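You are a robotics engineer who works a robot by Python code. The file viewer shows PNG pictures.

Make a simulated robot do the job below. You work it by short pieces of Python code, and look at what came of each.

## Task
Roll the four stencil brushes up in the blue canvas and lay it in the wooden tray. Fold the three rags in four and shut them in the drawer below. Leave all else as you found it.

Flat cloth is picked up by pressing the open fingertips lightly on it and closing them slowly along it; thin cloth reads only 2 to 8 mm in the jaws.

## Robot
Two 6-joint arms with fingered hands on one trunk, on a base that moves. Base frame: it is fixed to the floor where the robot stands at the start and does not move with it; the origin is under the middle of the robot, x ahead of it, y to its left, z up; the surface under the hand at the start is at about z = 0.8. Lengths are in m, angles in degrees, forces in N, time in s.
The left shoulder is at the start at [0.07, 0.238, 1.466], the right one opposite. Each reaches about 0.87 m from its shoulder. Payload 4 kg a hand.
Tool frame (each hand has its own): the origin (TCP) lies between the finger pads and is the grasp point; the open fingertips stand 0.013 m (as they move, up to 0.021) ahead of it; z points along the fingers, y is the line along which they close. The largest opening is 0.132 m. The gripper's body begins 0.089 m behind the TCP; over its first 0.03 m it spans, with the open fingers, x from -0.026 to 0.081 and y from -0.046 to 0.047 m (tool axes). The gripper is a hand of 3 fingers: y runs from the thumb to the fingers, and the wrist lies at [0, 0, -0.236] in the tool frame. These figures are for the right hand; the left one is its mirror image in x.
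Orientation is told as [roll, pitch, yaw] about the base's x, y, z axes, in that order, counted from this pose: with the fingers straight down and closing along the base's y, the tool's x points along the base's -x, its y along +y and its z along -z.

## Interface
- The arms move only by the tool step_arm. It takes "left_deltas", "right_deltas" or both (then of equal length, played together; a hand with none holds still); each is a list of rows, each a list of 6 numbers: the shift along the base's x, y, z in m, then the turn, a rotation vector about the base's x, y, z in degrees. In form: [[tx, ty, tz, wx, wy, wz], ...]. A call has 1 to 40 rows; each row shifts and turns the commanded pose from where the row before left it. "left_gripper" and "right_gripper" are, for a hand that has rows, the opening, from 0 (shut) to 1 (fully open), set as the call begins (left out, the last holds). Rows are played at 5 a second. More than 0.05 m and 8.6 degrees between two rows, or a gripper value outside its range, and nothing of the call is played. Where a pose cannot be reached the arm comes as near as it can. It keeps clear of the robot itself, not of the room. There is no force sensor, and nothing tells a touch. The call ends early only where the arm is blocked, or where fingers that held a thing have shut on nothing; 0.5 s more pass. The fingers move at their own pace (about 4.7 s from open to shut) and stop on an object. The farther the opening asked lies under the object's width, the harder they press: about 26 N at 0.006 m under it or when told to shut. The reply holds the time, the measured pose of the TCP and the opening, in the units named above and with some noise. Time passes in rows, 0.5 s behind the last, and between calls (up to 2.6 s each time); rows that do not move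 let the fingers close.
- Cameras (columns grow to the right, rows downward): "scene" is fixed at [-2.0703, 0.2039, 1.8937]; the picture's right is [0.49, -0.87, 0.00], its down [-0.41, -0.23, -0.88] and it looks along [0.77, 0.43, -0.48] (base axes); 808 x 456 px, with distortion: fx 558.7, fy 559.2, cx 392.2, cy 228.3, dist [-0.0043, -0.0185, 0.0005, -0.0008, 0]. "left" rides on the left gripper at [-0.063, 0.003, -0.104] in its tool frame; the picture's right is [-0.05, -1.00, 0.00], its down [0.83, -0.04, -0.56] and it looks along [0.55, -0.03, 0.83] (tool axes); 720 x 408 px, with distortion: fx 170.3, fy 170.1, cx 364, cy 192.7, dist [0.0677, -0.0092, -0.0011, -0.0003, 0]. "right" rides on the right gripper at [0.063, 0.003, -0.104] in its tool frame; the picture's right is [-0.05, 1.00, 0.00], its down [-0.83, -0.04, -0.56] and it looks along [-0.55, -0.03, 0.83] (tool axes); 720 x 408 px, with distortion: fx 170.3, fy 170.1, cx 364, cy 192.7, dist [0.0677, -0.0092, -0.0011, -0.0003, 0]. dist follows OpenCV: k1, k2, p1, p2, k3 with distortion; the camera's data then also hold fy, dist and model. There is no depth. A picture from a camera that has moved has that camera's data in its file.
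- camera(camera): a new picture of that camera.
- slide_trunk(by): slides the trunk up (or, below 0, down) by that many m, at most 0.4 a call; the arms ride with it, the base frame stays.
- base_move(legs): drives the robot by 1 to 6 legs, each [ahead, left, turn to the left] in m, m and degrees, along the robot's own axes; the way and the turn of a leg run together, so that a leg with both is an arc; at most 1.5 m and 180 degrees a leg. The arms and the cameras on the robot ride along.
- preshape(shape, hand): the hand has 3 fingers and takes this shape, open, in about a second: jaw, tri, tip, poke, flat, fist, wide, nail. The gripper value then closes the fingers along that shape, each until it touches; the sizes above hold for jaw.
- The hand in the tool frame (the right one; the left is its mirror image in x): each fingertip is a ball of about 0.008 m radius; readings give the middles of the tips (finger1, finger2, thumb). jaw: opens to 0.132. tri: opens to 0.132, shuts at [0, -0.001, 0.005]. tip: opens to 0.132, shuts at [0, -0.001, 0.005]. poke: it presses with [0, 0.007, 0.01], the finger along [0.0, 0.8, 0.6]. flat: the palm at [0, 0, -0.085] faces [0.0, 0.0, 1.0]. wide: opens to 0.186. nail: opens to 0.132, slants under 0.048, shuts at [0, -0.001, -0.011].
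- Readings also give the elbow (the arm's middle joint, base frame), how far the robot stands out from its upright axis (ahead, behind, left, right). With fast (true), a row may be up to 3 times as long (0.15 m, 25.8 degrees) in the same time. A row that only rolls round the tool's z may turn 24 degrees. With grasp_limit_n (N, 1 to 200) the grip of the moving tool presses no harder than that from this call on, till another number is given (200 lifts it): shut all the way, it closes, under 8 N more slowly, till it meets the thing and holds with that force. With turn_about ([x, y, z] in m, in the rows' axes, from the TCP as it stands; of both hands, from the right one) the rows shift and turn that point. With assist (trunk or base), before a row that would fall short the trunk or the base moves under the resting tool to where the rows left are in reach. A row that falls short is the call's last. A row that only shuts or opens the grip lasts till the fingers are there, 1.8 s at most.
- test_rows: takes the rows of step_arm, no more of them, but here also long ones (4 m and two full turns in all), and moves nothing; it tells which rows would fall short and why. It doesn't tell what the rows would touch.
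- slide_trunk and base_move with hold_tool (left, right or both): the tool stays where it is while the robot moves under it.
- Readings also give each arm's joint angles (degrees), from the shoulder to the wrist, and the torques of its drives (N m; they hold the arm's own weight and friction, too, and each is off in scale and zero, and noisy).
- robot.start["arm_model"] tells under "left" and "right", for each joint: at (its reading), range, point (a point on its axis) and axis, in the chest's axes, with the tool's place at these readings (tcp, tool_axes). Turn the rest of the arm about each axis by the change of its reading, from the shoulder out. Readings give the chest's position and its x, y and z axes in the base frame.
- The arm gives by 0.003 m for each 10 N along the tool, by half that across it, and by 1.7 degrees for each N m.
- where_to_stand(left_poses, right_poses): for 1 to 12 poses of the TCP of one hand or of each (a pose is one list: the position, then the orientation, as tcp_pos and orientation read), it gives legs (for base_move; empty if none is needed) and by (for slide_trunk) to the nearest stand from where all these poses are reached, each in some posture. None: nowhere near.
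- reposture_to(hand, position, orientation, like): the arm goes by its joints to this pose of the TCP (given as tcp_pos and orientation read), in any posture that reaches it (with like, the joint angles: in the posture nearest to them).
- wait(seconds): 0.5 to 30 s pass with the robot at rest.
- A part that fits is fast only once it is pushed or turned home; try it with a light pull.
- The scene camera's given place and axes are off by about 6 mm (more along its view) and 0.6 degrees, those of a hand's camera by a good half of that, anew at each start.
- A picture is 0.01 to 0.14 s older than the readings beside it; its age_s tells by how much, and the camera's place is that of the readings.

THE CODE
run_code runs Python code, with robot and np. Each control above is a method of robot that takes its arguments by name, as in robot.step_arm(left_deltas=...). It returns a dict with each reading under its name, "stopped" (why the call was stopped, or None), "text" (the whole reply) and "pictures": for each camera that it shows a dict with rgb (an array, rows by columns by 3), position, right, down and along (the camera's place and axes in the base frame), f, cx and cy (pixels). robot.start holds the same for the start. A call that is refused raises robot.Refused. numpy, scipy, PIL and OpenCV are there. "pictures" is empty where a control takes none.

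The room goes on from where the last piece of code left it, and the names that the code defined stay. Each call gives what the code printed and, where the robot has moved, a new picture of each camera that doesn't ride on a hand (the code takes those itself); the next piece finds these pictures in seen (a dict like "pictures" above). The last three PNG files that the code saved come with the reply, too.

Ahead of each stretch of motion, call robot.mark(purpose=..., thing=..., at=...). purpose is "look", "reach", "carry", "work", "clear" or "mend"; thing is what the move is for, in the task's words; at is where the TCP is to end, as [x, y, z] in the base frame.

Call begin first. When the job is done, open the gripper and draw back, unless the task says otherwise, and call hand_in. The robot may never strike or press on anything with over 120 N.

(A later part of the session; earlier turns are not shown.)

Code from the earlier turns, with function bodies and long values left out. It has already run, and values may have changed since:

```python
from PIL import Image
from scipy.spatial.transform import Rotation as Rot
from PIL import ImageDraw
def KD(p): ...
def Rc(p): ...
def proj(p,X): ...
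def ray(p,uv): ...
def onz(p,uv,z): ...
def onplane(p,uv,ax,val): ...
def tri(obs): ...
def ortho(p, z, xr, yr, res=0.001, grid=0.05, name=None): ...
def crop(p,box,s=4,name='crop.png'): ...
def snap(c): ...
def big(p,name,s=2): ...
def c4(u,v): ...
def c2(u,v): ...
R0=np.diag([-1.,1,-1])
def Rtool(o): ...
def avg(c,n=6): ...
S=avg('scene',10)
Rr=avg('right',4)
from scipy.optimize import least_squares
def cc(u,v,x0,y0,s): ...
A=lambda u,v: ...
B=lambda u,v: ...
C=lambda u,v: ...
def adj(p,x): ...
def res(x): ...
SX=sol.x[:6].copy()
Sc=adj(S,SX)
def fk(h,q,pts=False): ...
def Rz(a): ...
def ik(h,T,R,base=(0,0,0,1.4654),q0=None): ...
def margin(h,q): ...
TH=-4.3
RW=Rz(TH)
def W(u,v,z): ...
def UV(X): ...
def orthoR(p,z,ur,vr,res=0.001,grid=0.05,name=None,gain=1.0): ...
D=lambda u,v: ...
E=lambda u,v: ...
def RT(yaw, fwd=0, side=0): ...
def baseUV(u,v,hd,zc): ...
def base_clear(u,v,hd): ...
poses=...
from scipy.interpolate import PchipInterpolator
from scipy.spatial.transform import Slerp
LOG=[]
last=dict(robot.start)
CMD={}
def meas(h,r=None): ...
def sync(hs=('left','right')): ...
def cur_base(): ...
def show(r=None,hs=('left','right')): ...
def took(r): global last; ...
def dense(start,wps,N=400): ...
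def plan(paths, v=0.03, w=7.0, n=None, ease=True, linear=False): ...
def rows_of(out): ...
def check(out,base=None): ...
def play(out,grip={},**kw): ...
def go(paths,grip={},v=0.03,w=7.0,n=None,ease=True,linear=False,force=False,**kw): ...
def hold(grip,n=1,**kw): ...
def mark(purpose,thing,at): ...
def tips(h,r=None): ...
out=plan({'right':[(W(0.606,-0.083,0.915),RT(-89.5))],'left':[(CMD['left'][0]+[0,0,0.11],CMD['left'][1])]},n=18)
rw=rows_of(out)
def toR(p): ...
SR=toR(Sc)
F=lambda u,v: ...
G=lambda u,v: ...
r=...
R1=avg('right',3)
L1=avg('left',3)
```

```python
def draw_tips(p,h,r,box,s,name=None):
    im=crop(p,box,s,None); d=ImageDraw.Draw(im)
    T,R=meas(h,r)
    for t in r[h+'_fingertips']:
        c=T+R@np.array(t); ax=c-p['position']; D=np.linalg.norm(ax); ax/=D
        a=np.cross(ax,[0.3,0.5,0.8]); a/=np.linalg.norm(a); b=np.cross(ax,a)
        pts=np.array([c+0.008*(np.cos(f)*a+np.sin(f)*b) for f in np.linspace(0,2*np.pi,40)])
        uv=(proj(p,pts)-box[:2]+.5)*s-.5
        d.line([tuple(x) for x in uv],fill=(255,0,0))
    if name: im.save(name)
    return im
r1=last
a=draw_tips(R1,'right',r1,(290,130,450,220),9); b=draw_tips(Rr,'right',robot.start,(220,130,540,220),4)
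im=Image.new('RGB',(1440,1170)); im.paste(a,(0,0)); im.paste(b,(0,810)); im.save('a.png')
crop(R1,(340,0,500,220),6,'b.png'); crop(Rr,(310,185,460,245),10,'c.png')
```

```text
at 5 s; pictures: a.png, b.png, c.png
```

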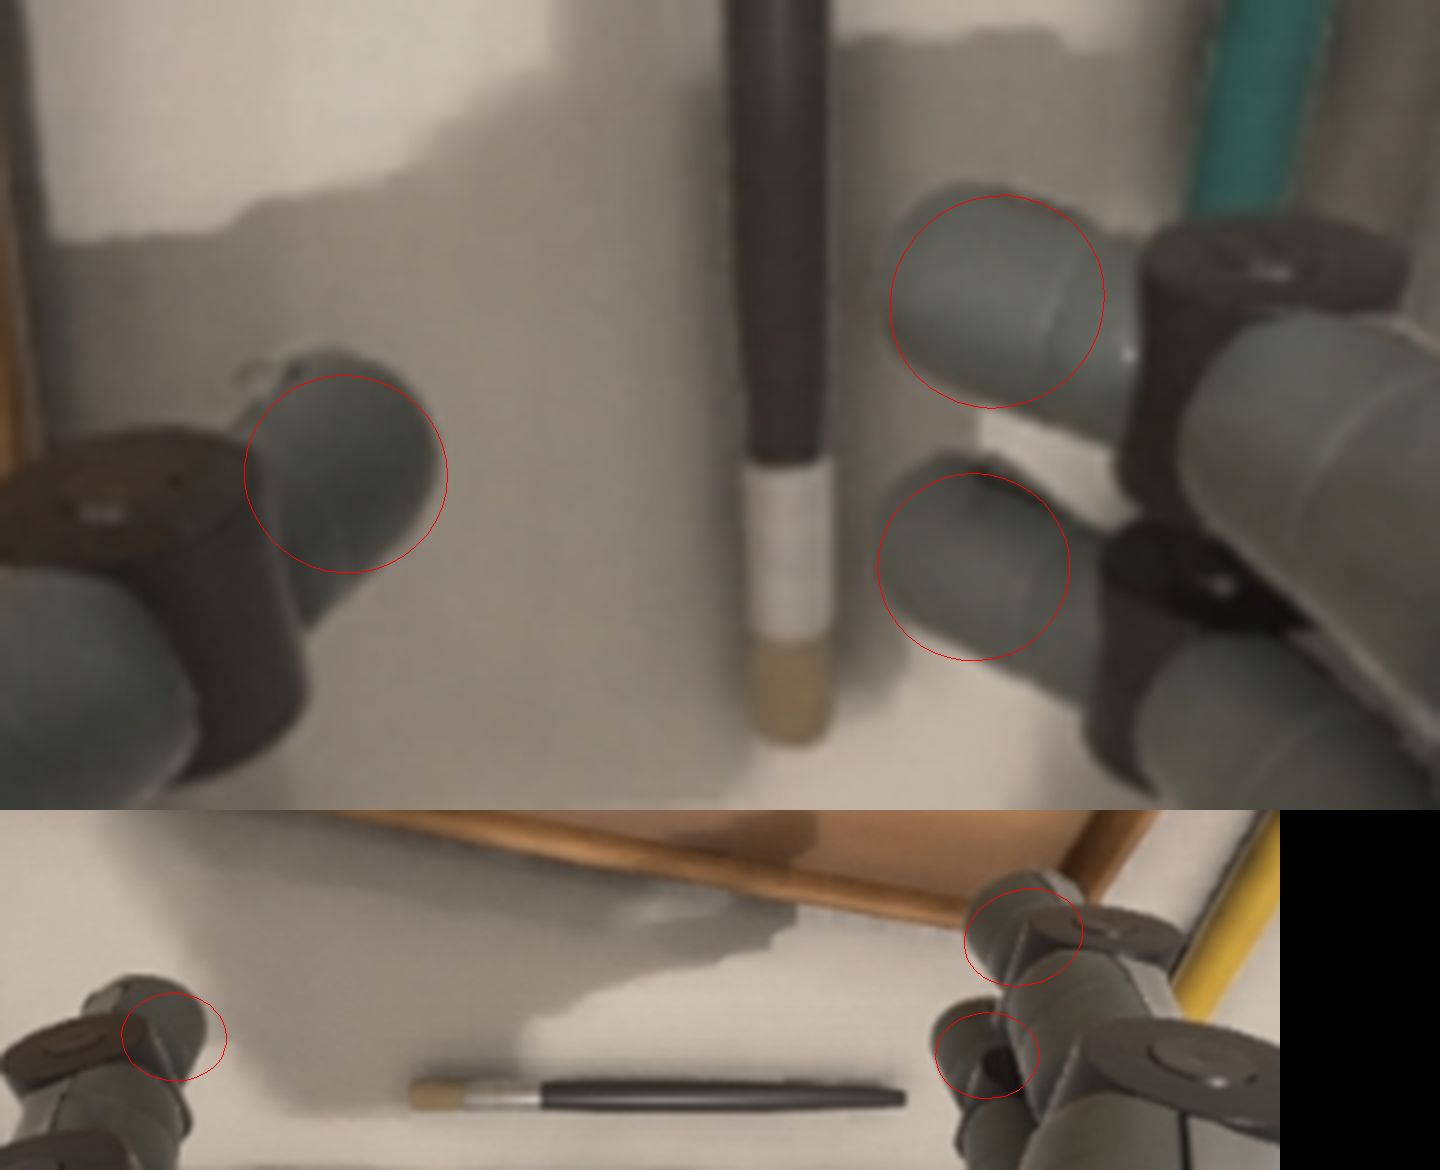

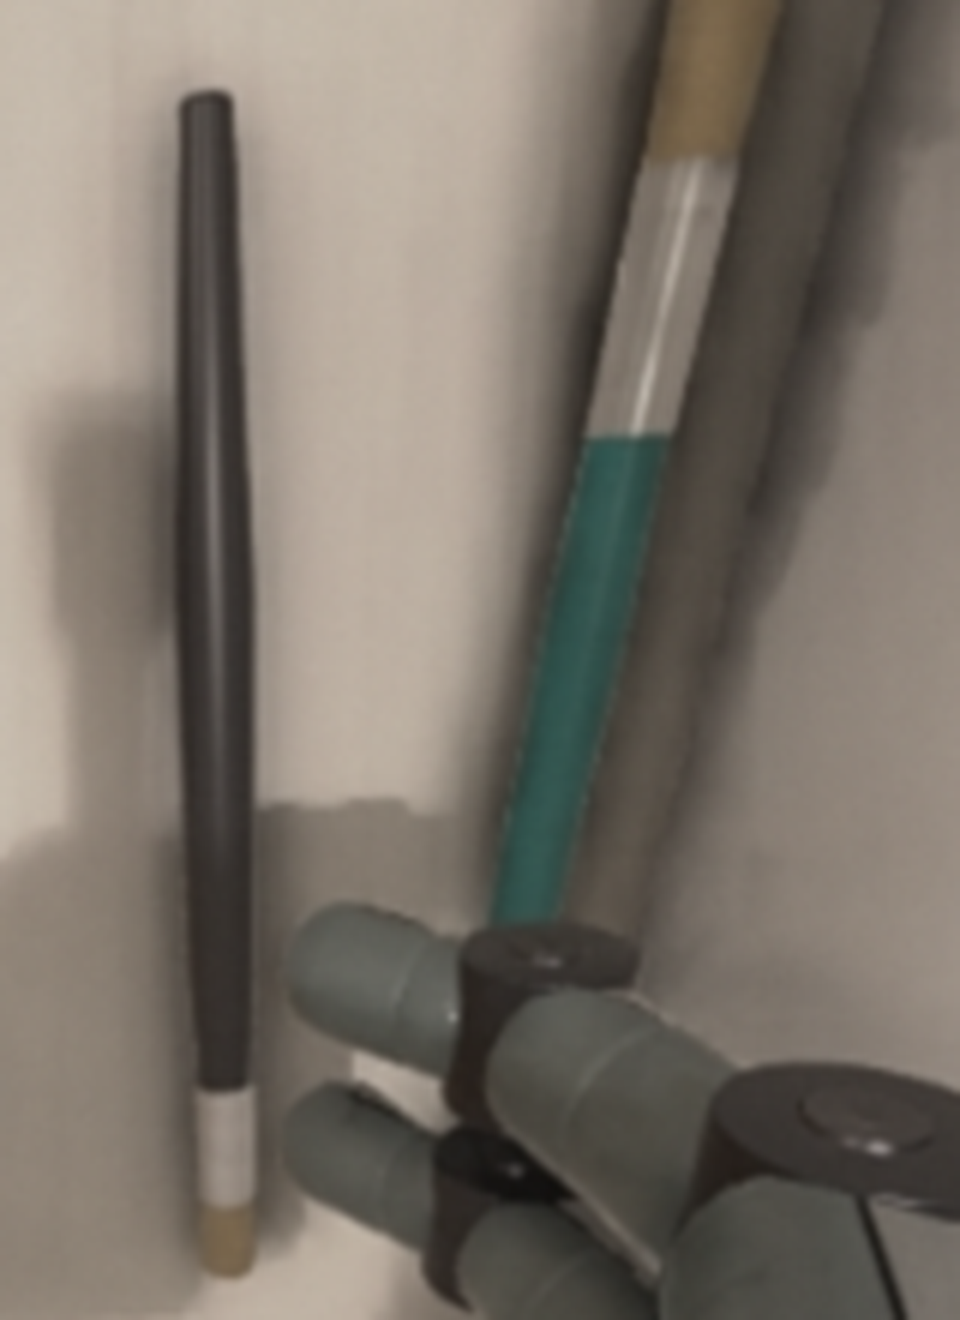

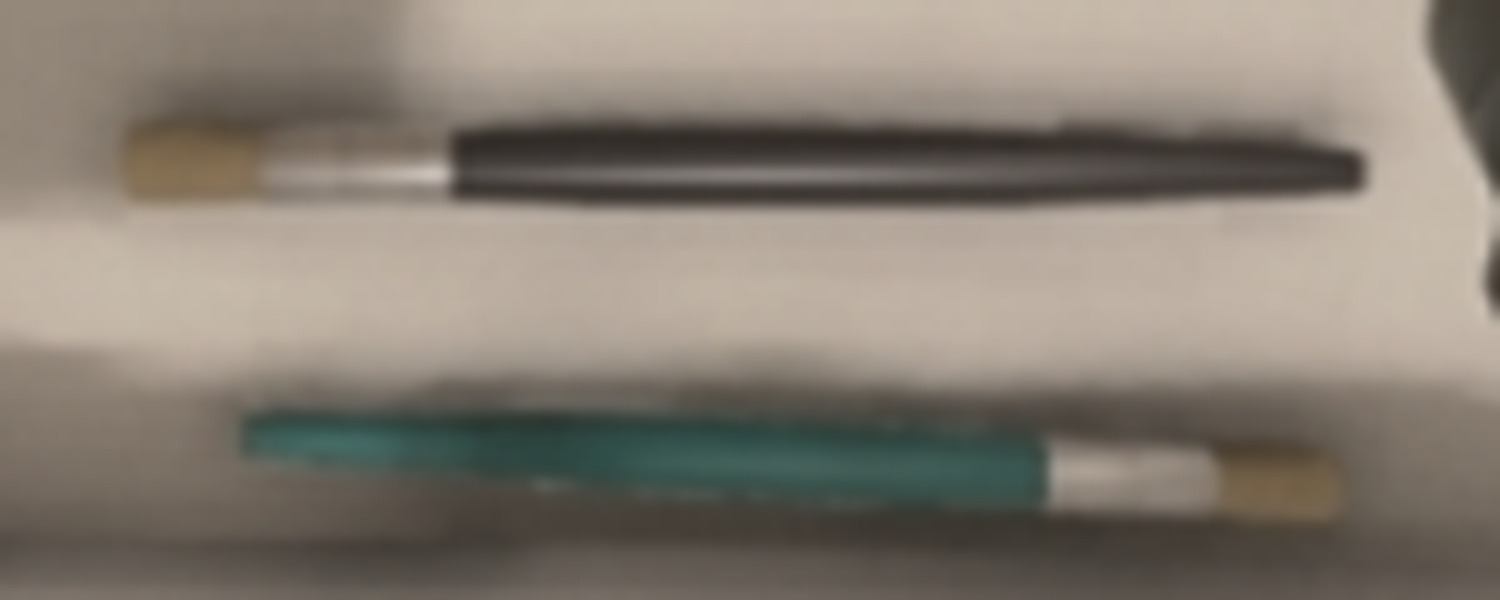

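```python
def adjc(p,x):
    q=dict(p); R=Rc(p); R2=Rot.from_rotvec(np.radians(x[:3])).as_matrix()@R
    q['right'],q['down'],q['along']=R2; q['position']=np.array(p['position'])+R.T@np.array(x[3:6]); return q
def tipw(h,r): 
    T,R=meas(h,r); return np.array([T+R@np.array(t) for t in r[h+'_fingertips']])
t1=tipw('right',r1); t0=tipw('right',robot.start)
tipobs=[(R1,t1[0],proj(R1,t1[0])+np.array([-8,-12])/9),(R1,t1[1],proj(R1,t1[1])+np.array([-5,-18])/9),(R1,t1[2],proj(R1,t1[2])+np.array([-12,-24])/9),
        (Rr,t0[0],proj(Rr,t0[0])+np.array([0,-13])/4),(Rr,t0[1],proj(Rr,t0[1])+np.array([-2,-12])/4),(Rr,t0[2],proj(Rr,t0[2])+np.array([-19,-15])/4)]
b1=lambda u,v: cc(u,v,340,0,6); b0=lambda u,v: cc(u,v,310,185,10)
feat=[(b1(206,97),b0(1366,172)),(b1(224,1083),b0(452,163)),(b1(226,1198),b0(260,162)),(b1(627,436),b0(1046,472)),(b1(692,162),b0(1216,481))]
def resR(x):
    r=[]
    for p,X,uv in tipobs: r+=list((proj(adjc(p,x),X)-uv)/1.0)
    Xs=[]
    for a,b in feat:
        X=onz(adjc(R1,x),a,x[6]); Xs.append(UV(X)); r+=list((proj(adjc(Rr,x),X)-b)/0.6)
    resR.X=np.array(Xs)
    return np.r_[r,x[:3]/0.35,x[3:6]/0.003]
s=least_squares(resR,[0,0,0,0,0,0,0.806],x_scale=[1,1,1,.01,.01,.01,.01]); print(s.x,resR(s.x)); print(resR.X)
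CX={'right':s.x[:6].copy(),'left':np.zeros(6)}
def cam(c,n=2):
    p=avg(c,n); return adj(p,SX) if c=='scene' else adjc(p,CX[c])
def legs_to(u,v,hd):
    b=last['robot x, y, heading']; X=W(u,v,0); d=Rz(-b[2])@np.array([X[0]-b[0],X[1]-b[1],0]); a=hd+TH-b[2]
    return d,a
print(legs_to(-0.04,0.16,40))
print(robot.where_to_stand(right_poses=[list(map(float,np.r_[T,Rot.from_matrix(R@R0).as_euler('xyz',degrees=True)])) for T,R in poses])['text'])
```

```text
[0.0332 0.127  0.1535 0.0014 0.0017 0.0018 0.8063] [-0.0949 -1.6406 -0.4098 -0.2477 -0.6905 -0.0381  0.315   0.3443  0.5737  0.8417  1.8352  0.9375 -0.1466  0.1115  0.0944  0.4236  0.0529  0.2717 -0.147
 -0.1888 -0.9762  0.1283  0.0948  0.363   0.4386  0.4603  0.5652  0.5915]
[[ 0.6105  0.0094  0.8063]
 [ 0.6129 -0.1252  0.8063]
 [ 0.6133 -0.1538  0.8063]
 [ 0.6742 -0.0256  0.8063]
 [ 0.6757  0.0022  0.8063]]
(array([-0.025 ,  0.1638,  0.    ]), 35.6)
legs: [[0.075, 0.0, 0.0], [0.0, 0.0, 60.0]]
by: 0.0
at 5 s; pictures: scene
```

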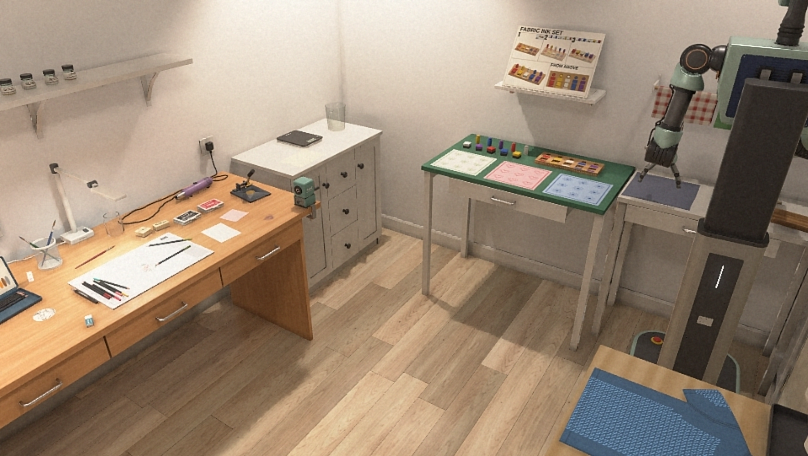

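```python
def leg_to(u,v,hd):
    d,a=legs_to(u,v,hd); t=np.radians(a)
    if abs(t)>1e-3:
        V=np.array([[np.sin(t)/t,-(1-np.cos(t))/t],[(1-np.cos(t))/t,np.sin(t)/t]]); d=np.linalg.solve(V,d[:2])
    return [float(d[0]),float(d[1]),float(a)]
def base_now():
    b=last['robot x, y, heading']; x=UV([b[0],b[1],0]); return np.array([x[0],x[1],b[2]-TH])
lg=leg_to(-0.04,0.16,40); print(lg)
mark('reach','black stencil brush',W(0.611,-0.083,0.812))
r=took(robot.base_move(legs=[lg],hold_tool='right'))
sync(['left']); show(); print(base_now()); print(r['text'][:300])
S1=cam('scene',4); crop(S1,(600,40,808,260),5,'a.png')
```

```text
[0.02668993863682515, 0.1662572202980271, 35.6]
t 10.4 stopped None base [-0.0257, 0.1631, 36.4] chest z 1.4654
left uvz [0.0451 0.5831 0.9067] err mm [0. 0. 0.] rot err [0. 0. 0.] w 0.1319 q [-14.5, 7.0, 0.0, 108.8, 7.0, -94.0, 92.2] tq [3.7, 1.79, 0.33, 5.55, 0.09, -0.05, 0.1]
right uvz [ 0.5852 -0.0776  0.8758] err mm [0.2 5.4 0.8] rot err [-0.2  0.2  0.9] w 0.0333 q [-23.5, 52.5, 0.0, 81.0, 48.0, -51.4, 35.4] tq [3.73, 12.06, -0.11, 2.78, -0.1, 0.25, 0.0]
[-0.0379  0.1607 40.7   ]
t: 10.4
left_tcp_pos: [0.0887, 0.5781, 0.9067]
left_orientation: [-0.1, -0.1, 36.1]
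left_grip_width: 0.1319
left_shape: jaw
left_fingertips: [[-0.0129, 0.0736, 0.0056], [0.012, 0.0748, 0.0045], [0.0005, -0.0751, 0.0047]]
left_joint angles: [-14.5, 7.0, 0.0, 108.8, 7.0, -94.0, 92.2]
left_joint torque
at 10 s; pictures: scene, a.png
```

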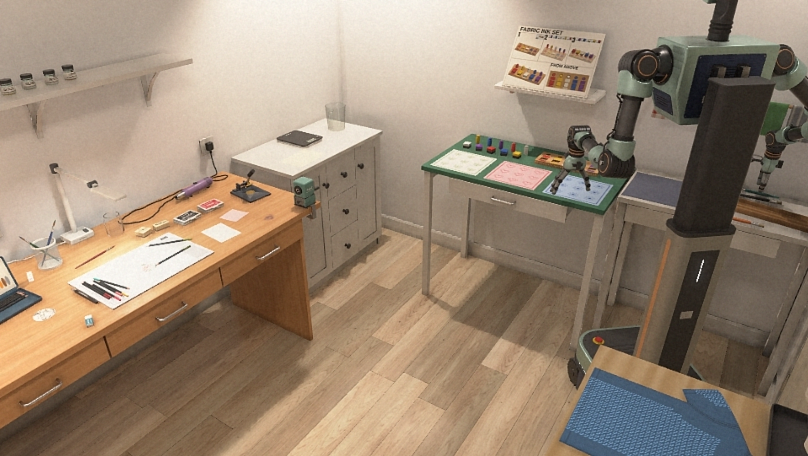

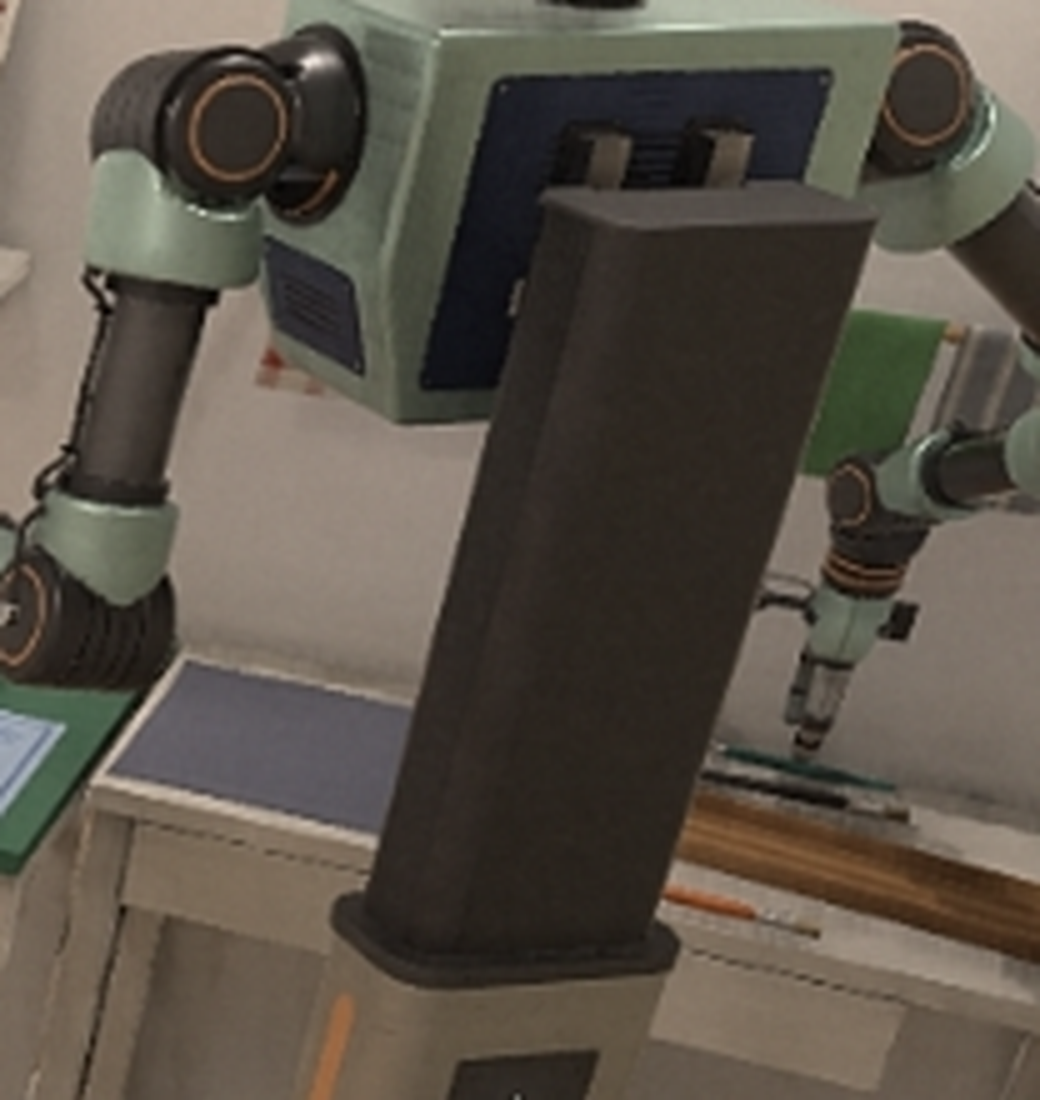

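```python
sync()
R2=cam('right',3)
orthoR(R2,0.8063,(0.50,0.74),(-0.22,0.04),res=0.00025,grid=0.01,name='a.png',gain=1.3)
```

```text
at 10 s; pictures: a.png
```

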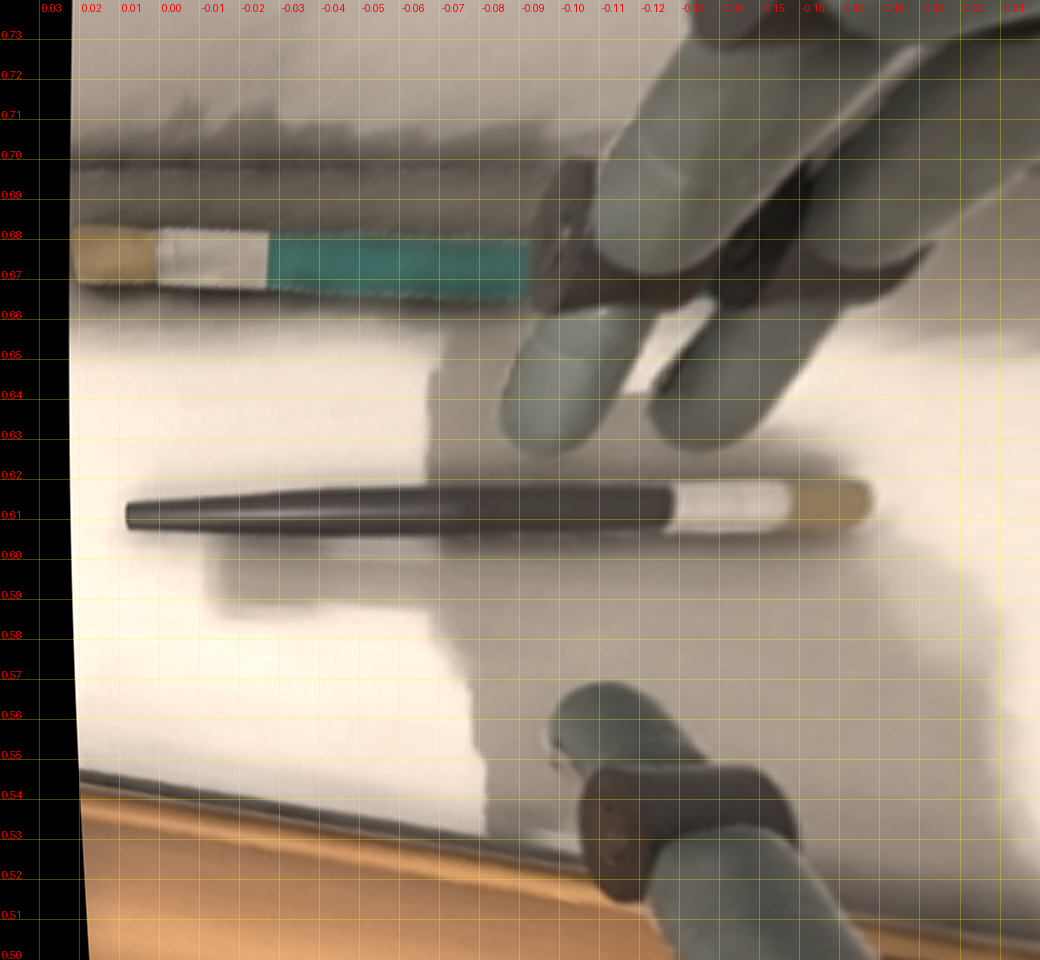

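```python
go({'right':[(W(0.609,-0.084,0.835),RT(-89.2,7)),(W(0.6115,-0.084,0.8142),RT(-89.2,6))]},grip={'right':0.024},v=0.015)
print(tips('right'))
Ra=cam('right',1)
hold({'right':0.0},n=1,grasp_limit_n=10); print(tips('right'))
Rb=cam('right',1)
im=Image.new('RGB',(1440,816)); im.paste(crop(Ra,(270,0,450,204),4,None),(0,0)); im.paste(crop(Rb,(270,0,450,204),4,None),(720,0)); im.save('a.png')
```

```text
check right rows 7 min margin 43.4 worst err 0.0000 q end [ -3.  41.   0.  52.  47. -54.  13.]
t 12.2 stopped None base [-0.0257, 0.1631, 36.4] chest z 1.4655
right uvz [ 0.6113 -0.0842  0.8159] err mm [-0.2 -0.2  1.7] rot err [-0.2 -0.   0. ] w 0.0238 q [-1.8, 41.1, 0.0, 51.8, 47.1, -54.8, 12.8] tq [5.78, 11.12, -0.16, 3.17, 0.1, 0.15, 0.01]
[[ 0.6315 -0.0718  0.8126]
 [ 0.6324 -0.096   0.8134]
 [ 0.5914 -0.0843  0.8093]]
t 13.6 stopped None base [-0.0257, 0.1631, 36.4] chest z 1.4653
right uvz [ 0.6118 -0.0838  0.8148] err mm [0.3 0.2 0.6] rot err [-0.1 -0.  -0.1] w 0.0109 q [-1.8, 41.0, 0.0, 51.8, 47.0, -54.7, 12.9] tq [4.73, 12.01, -0.24, 3.45, -0.02, 0.17, 0.07]
[[ 0.6229 -0.0718  0.8115]
 [ 0.6238 -0.0963  0.8108]
 [ 0.5993 -0.0839  0.8102]]
at 14 s; pictures: scene, a.png
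```

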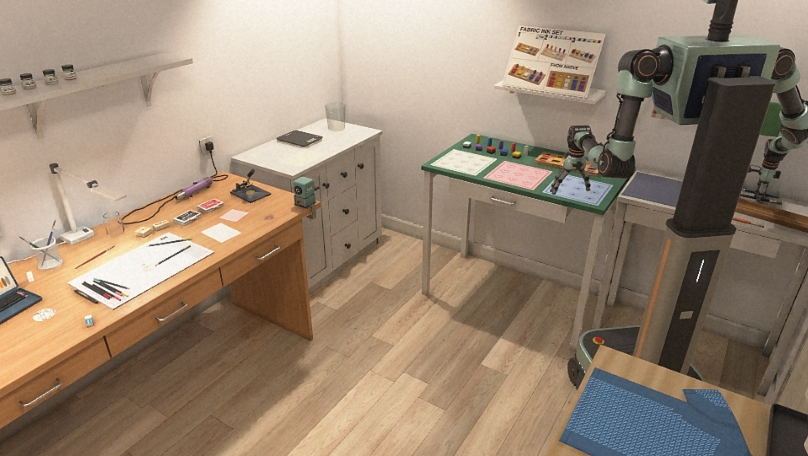

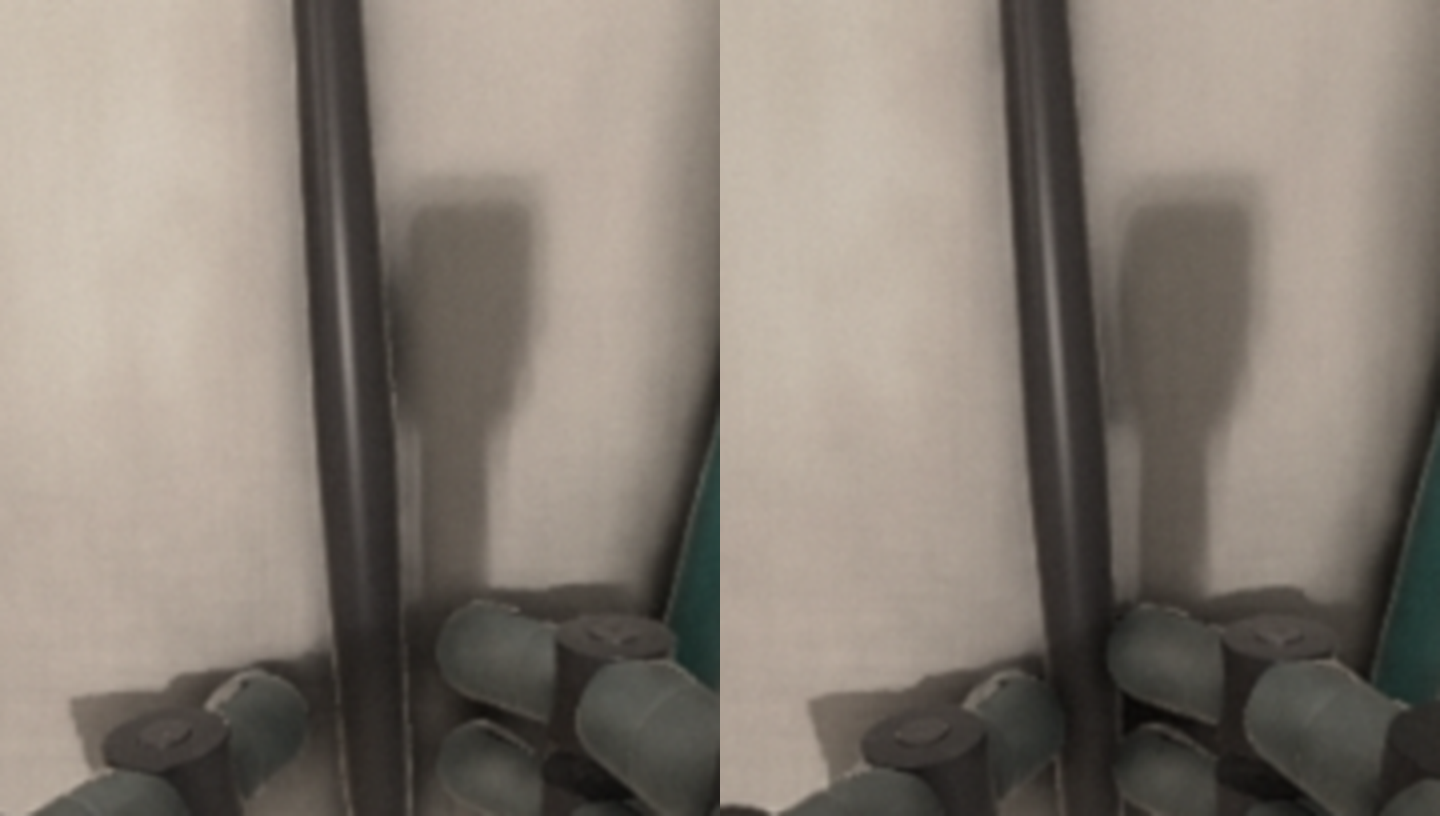

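```python
VC=0.2925
mark('carry','black stencil brush',W(0.462,VC,0.817))
go({'right':[(W(0.604,-0.082,0.84),RT(-89.2,9)),(W(0.575,-0.05,0.875),RT(-89.3,10)),(W(0.48,0.24,0.875),RT(-90,6)),(W(0.462,VC,0.835),RT(-90,6))]},v=0.03)
R3=cam('right',2); big(R3,'a.png'); orthoR(R3,0.801,(0.28,0.72),(-0.1,0.46),res=0.0005,grid=0.02,name='b.png',gain=1.2)
```

```text
check right rows 18 min margin 19.0 worst err 0.0001 q end [  7.  -4.   0.  73.  -8. -76.  43.]
STOPPED t: 14.9
left_tcp_pos: [0.0887, 0.5784, 0.9066]
left_orientation: [-0.1, -0.1, 36.1]
left_grip_width: 0.1319
left_shape: jaw
left_fingertips: [[-0.0129, 0.0736, 0.0056], [0.012, 0.0748, 0.0045], [0.0005, -0.0751, 0.0047]]
left_joint angles: [-14.5, 7.0, 0.0, 108.8, 7.0, -94.0, 92.2]
left_joint torques: [3.54, 1.84, 0.29, 5.63, 0.11, -0.03, 0.09]
left_elbow: [-0.174, 0.399, 1.15]
right_tcp_pos: [0.5619, -0.0757, 0.8749]
right_orientation: [9.9, -0.2, -93.6]
right_grip_width: 0.0
right_shape: jaw
right_fingertips: [[0.0115, 0.0043, 0.0038], [-0.0127, 0.0042, 0.0055], [0.0004, -0.0052, 0.0032]]
right_joint angles: [-20.5, 47.4, 0.0, 85.7, 41.6, -58.9, 39.6]
right_joint torques: [3.96, 11.58, -0.13, 3.48, 0.04, 0.02, -0.01]
right_elbow: [0.271, -0.206, 1.252]
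right joints allow a turn about the tool's z of: [130.0, -210.0]
trunk travel left (down, up): [-0.911, 0.029]
robot x, y, heading: [-0.0257, 0.1631, 36.4]
stands out: [0.43, 0.27, 0.35, 0.58]
chest position: [-0.0247, 0.164, 1.4654]
chest axes: [[0.8072, 0.5902, -0.0012], [-0.5902, 0.8072, 0.0004], [0.0012, 0.0004, 1.0]]
stopped in row 5 (right hand): the held thing left the tool; the commanded pose is now the measured one
t 14.9 stopped stopped in row 5 (right hand): the held thing left the tool; the commanded pose is now the measured one base [-0.0257, 0.1631, 36.4] chest z 1.4654
right uvz [ 0.566  -0.0334  0.8749] err mm [ 104.  -325.9   39.9] rot err [-0.2 -3.9  0.7] w 0.0 q [-20.5, 47.4, 0.0, 85.7, 41.6, -58.9, 39.6] tq [3.96, 11.58, -0.13, 3.48, 0.04, 0.02, -0.01]
at 15 s; pictures: scene, a.png, b.png
```

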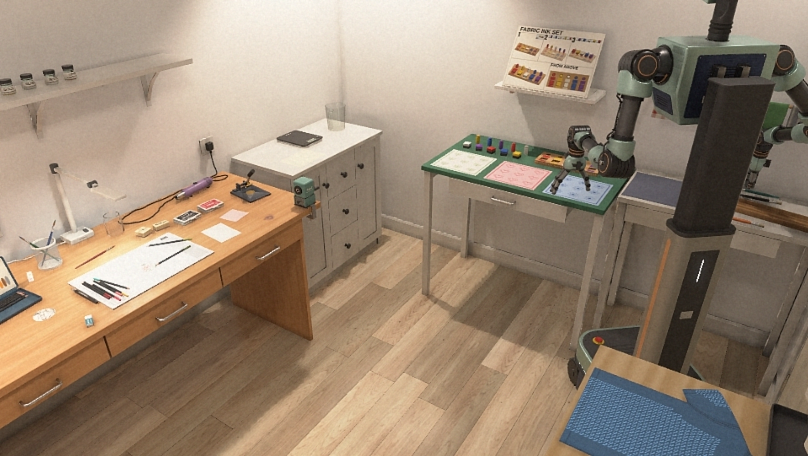

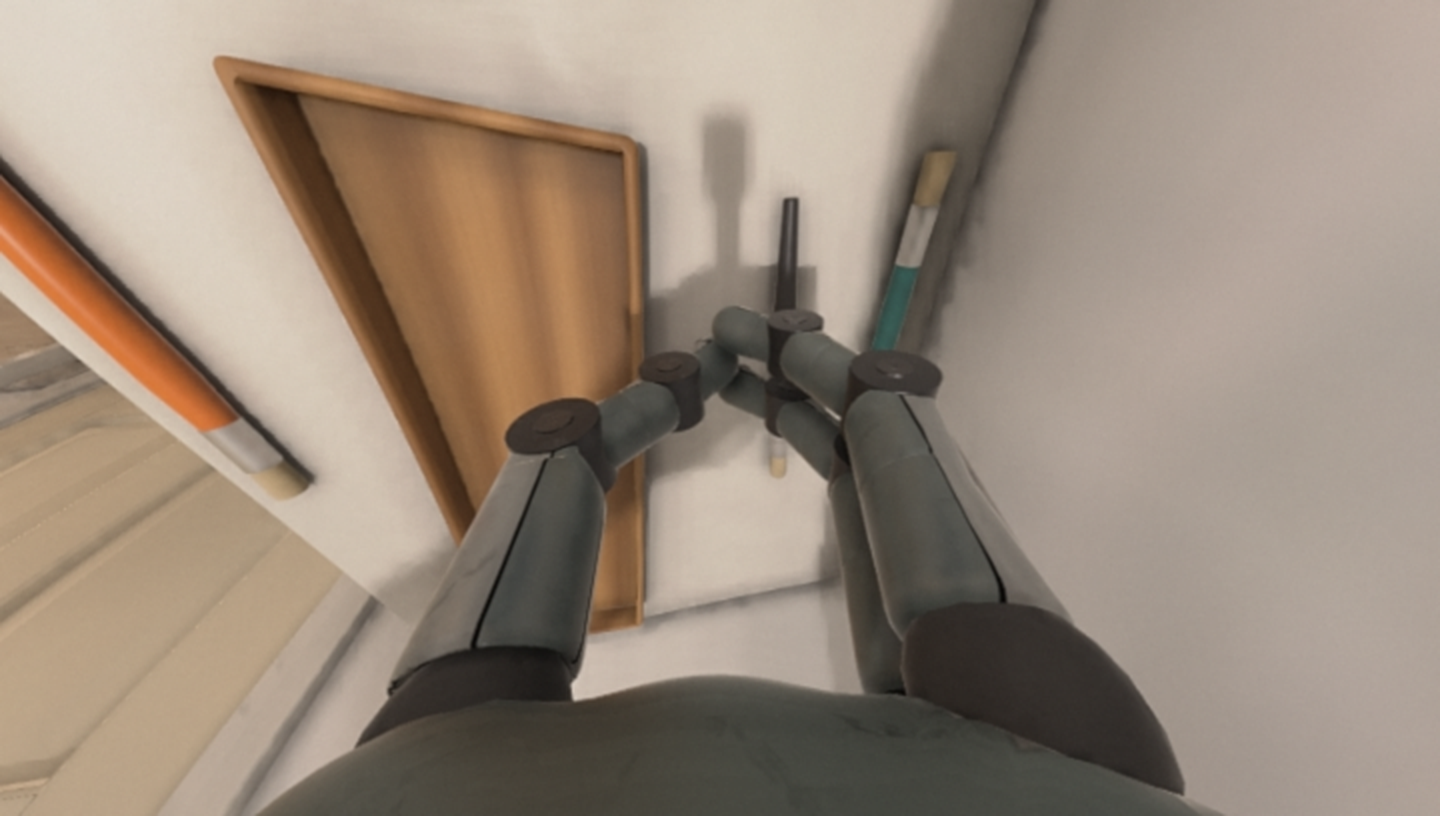

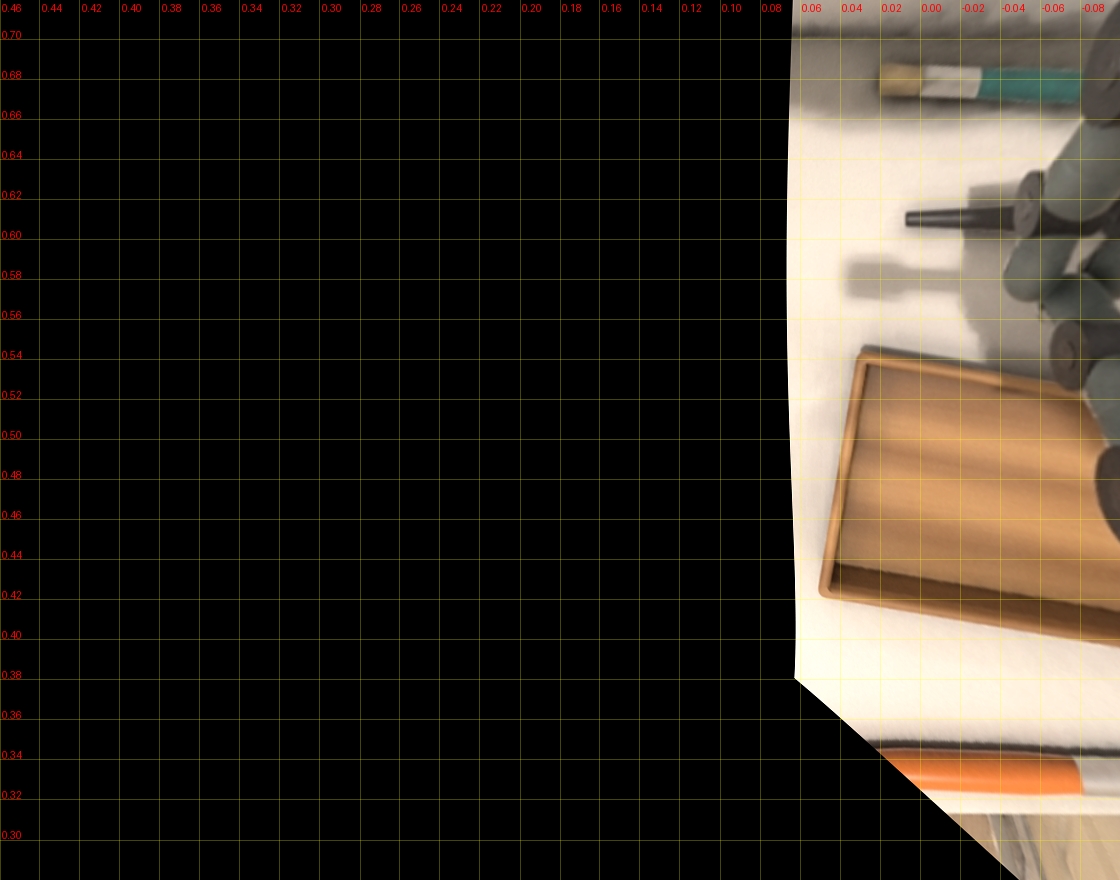

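```python
sync(['right'])
mark('mend','black stencil brush',W(0.6105,-0.086,0.81))
r=took(robot.preshape(shape='nail',hand='right')); print(r['right_grip_width'],r['right_fingertips'])
go({'right':[(W(0.603,-0.086,0.835),RT(-89.2,3))]},grip={'right':0.023},n=18)
print(last['right_fingertips']); print(tips('right'))
R3=cam('right',2); draw_tips(R3,'right',last,(180,0,540,300),4,'a.png'); orthoR(R3,0.8063,(0.50,0.74),(-0.22,0.04),res=0.00025,grid=0.01,name='b.png',gain=1.3)
S1=cam('scene',4); crop(S1,(720,80,808,230),7,'c.png')
```

```text
0.1319 [[0.0116, 0.0715, 0.0071], [-0.0123, 0.0715, 0.0061], [0.0001, -0.0731, 0.0053]]
check right rows 18 min margin 45.3 worst err 0.0001 q end [ -5.  44.   0.  58.  50. -60.  16.]
t 20.8 stopped None base [-0.0257, 0.1631, 36.4] chest z 1.4654
right uvz [ 0.603  -0.0857  0.8354] err mm [0.  0.3 0.4] rot err [ 0.1  0.2 -0.1] w 0.0227 q [-4.8, 44.0, 0.0, 57.4, 50.3, -60.0, 15.2] tq [4.89, 13.77, -0.15, 3.77, 0.12, 0.11, 0.04]
[[0.012, 0.0193, -0.0116], [-0.0116, 0.019, -0.0111], [-0.0002, -0.021, -0.0122]]
[[ 0.6216 -0.0735  0.8479]
 [ 0.6216 -0.0971  0.8474]
 [ 0.5815 -0.0862  0.8466]]
at 21 s; pictures: scene, a.png, b.png, c.png
```

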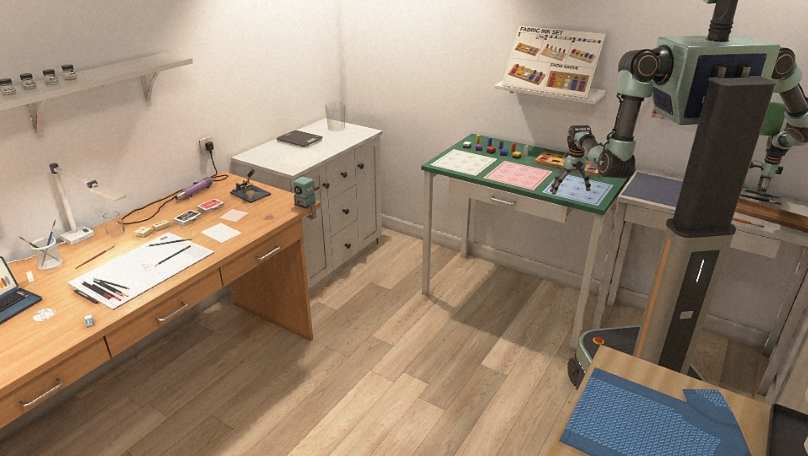

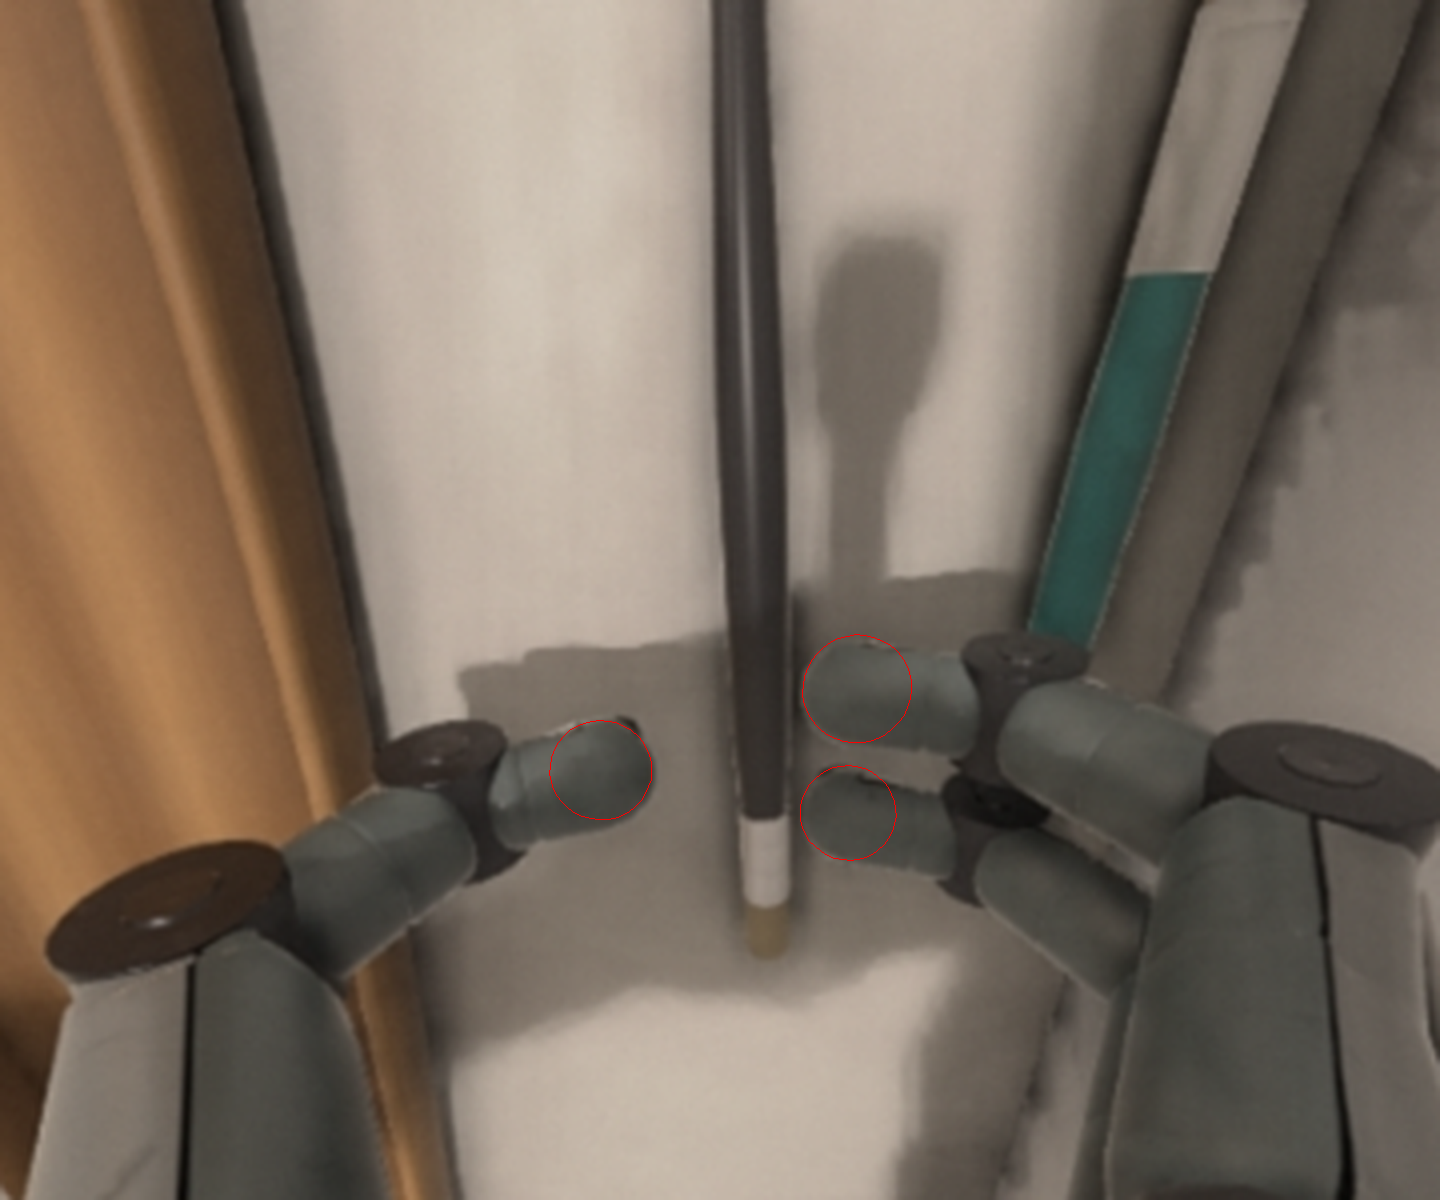

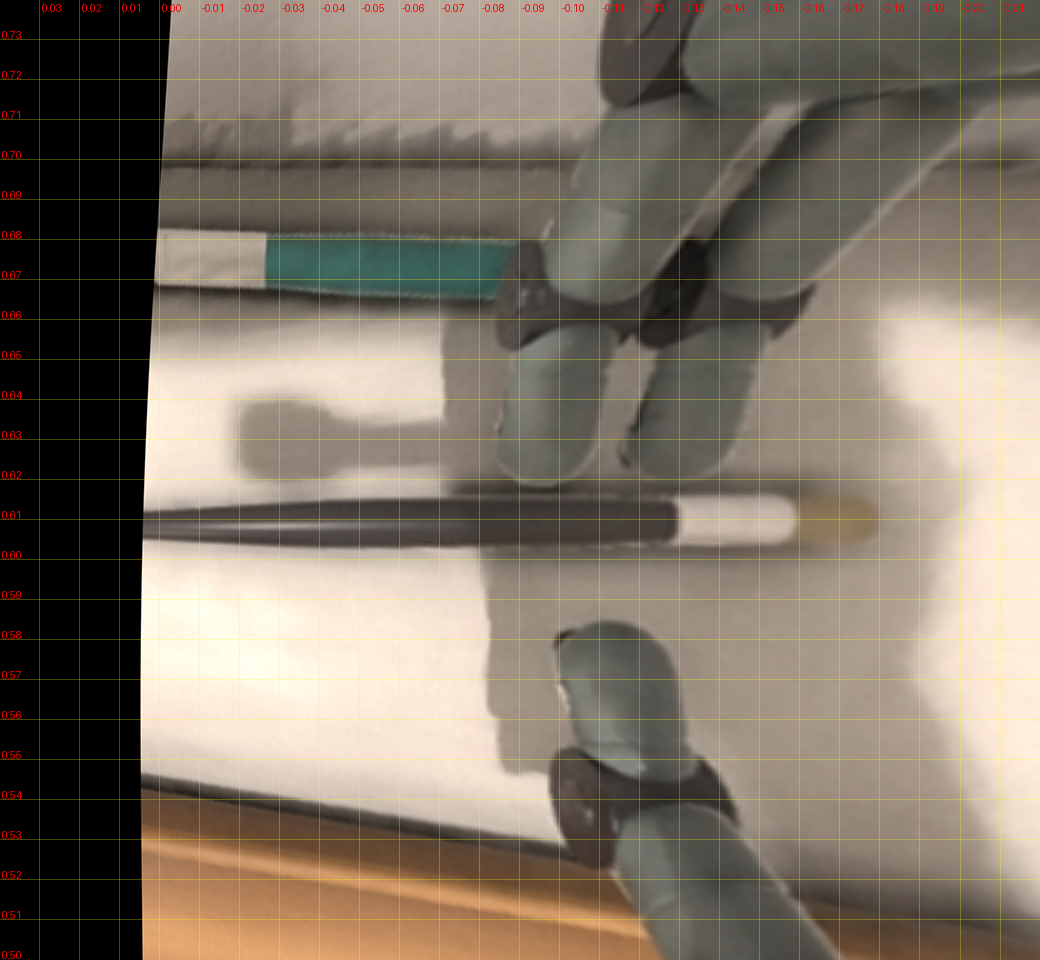

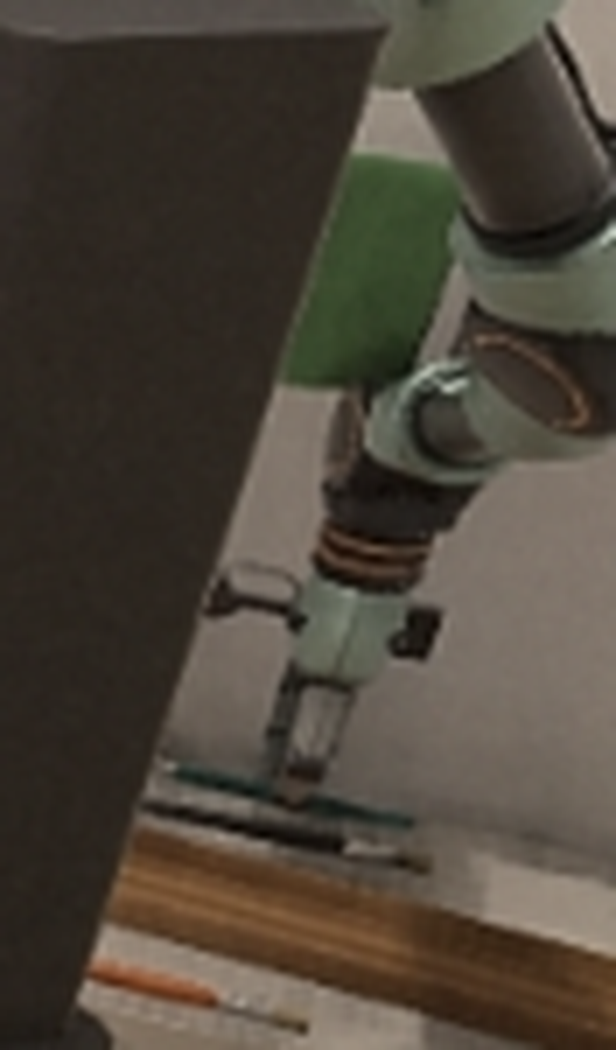

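```python
go({'right':[(W(0.6103,-0.086,0.815),RT(-89.2,1)),(W(0.6103,-0.086,0.7965),RT(-89.2,0.5))]},v=0.012)
print(tips('right'))
hold({'right':0.0},n=3,grasp_limit_n=5); print(last['right_fingertips']); print(tips('right'))
Ra=cam('right',1)
mark('carry','black stencil brush',W(0.462,VC,0.80))
go({'right':[(W(0.608,-0.086,0.8205),RT(-89.2,3))]},v=0.008,ease=False)
Rb=cam('right',1); print(last['right_fingertips'])
im=Image.new('RGB',(1440,1040)); im.paste(crop(Ra,(270,0,450,260),4,None),(0,0)); im.paste(crop(Rb,(270,0,450,260),4,None),(720,0)); im.save('a.png')
```

```text
check right rows 6 min margin 33.4 worst err 0.0000 q end [  9.  38.   0.  35.  47. -57.   3.]
t 22.4 stopped None base [-0.0257, 0.1631, 36.4] chest z 1.4654
right uvz [ 0.6114 -0.0856  0.7966] err mm [1.1 0.4 0.1] rot err [ 0.1 -0.2 -0.1] w 0.0227 q [9.6, 38.2, 0.0, 34.8, 46.7, -56.4, 2.5] tq [6.56, 12.25, -0.23, 3.23, 0.06, 0.0, 0.02]
[[ 0.6304 -0.0734  0.8085]
 [ 0.6304 -0.097   0.8079]
 [ 0.5903 -0.0861  0.8085]]
t 23.9 stopped None base [-0.0257, 0.1631, 36.4] chest z 1.4654
right uvz [ 0.6108 -0.0855  0.7965] err mm [0.5 0.5 0. ] rot err [ 0.1 -0.2 -0.1] w 0.0095 q [9.4, 38.2, 0.0, 34.9, 46.6, -56.4, 2.6] tq [7.66, 12.66, -0.19, 3.28, 0.03, 0.02, 0.02]
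[[0.0122, 0.0108, -0.0114], [-0.0125, 0.012, -0.0114], [0.0001, -0.0148, -0.0121]]
[[ 0.6213 -0.0732  0.8081]
 [ 0.6228 -0.0979  0.808 ]
 [ 0.5959 -0.0856  0.8084]]
check right rows 4 min margin 38.2 worst err 0.0000 q end [ -1.  42.   0.  51.  49. -58.  12.]
t 25.1 stopped None base [-0.0257, 0.1631, 36.4] chest z 1.4653
right uvz [ 0.6079 -0.0868  0.8205] err mm [-0.1 -0.8  0. ] rot err [ 0.1  0.2 -0.2] w 0.0092 q [-0.7, 41.8, 0.0, 50.7, 48.9, -58.4, 11.3] tq [6.07, 13.72, -0.18, 3.66, 0.08, 0.11, -0.02]
[[0.0122, 0.0108, -0.0114], [-0.0125, 0.012, -0.0114], [0.0001, -0.0148, -0.0121]]
at 25 s; pictures: scene, a.png
```

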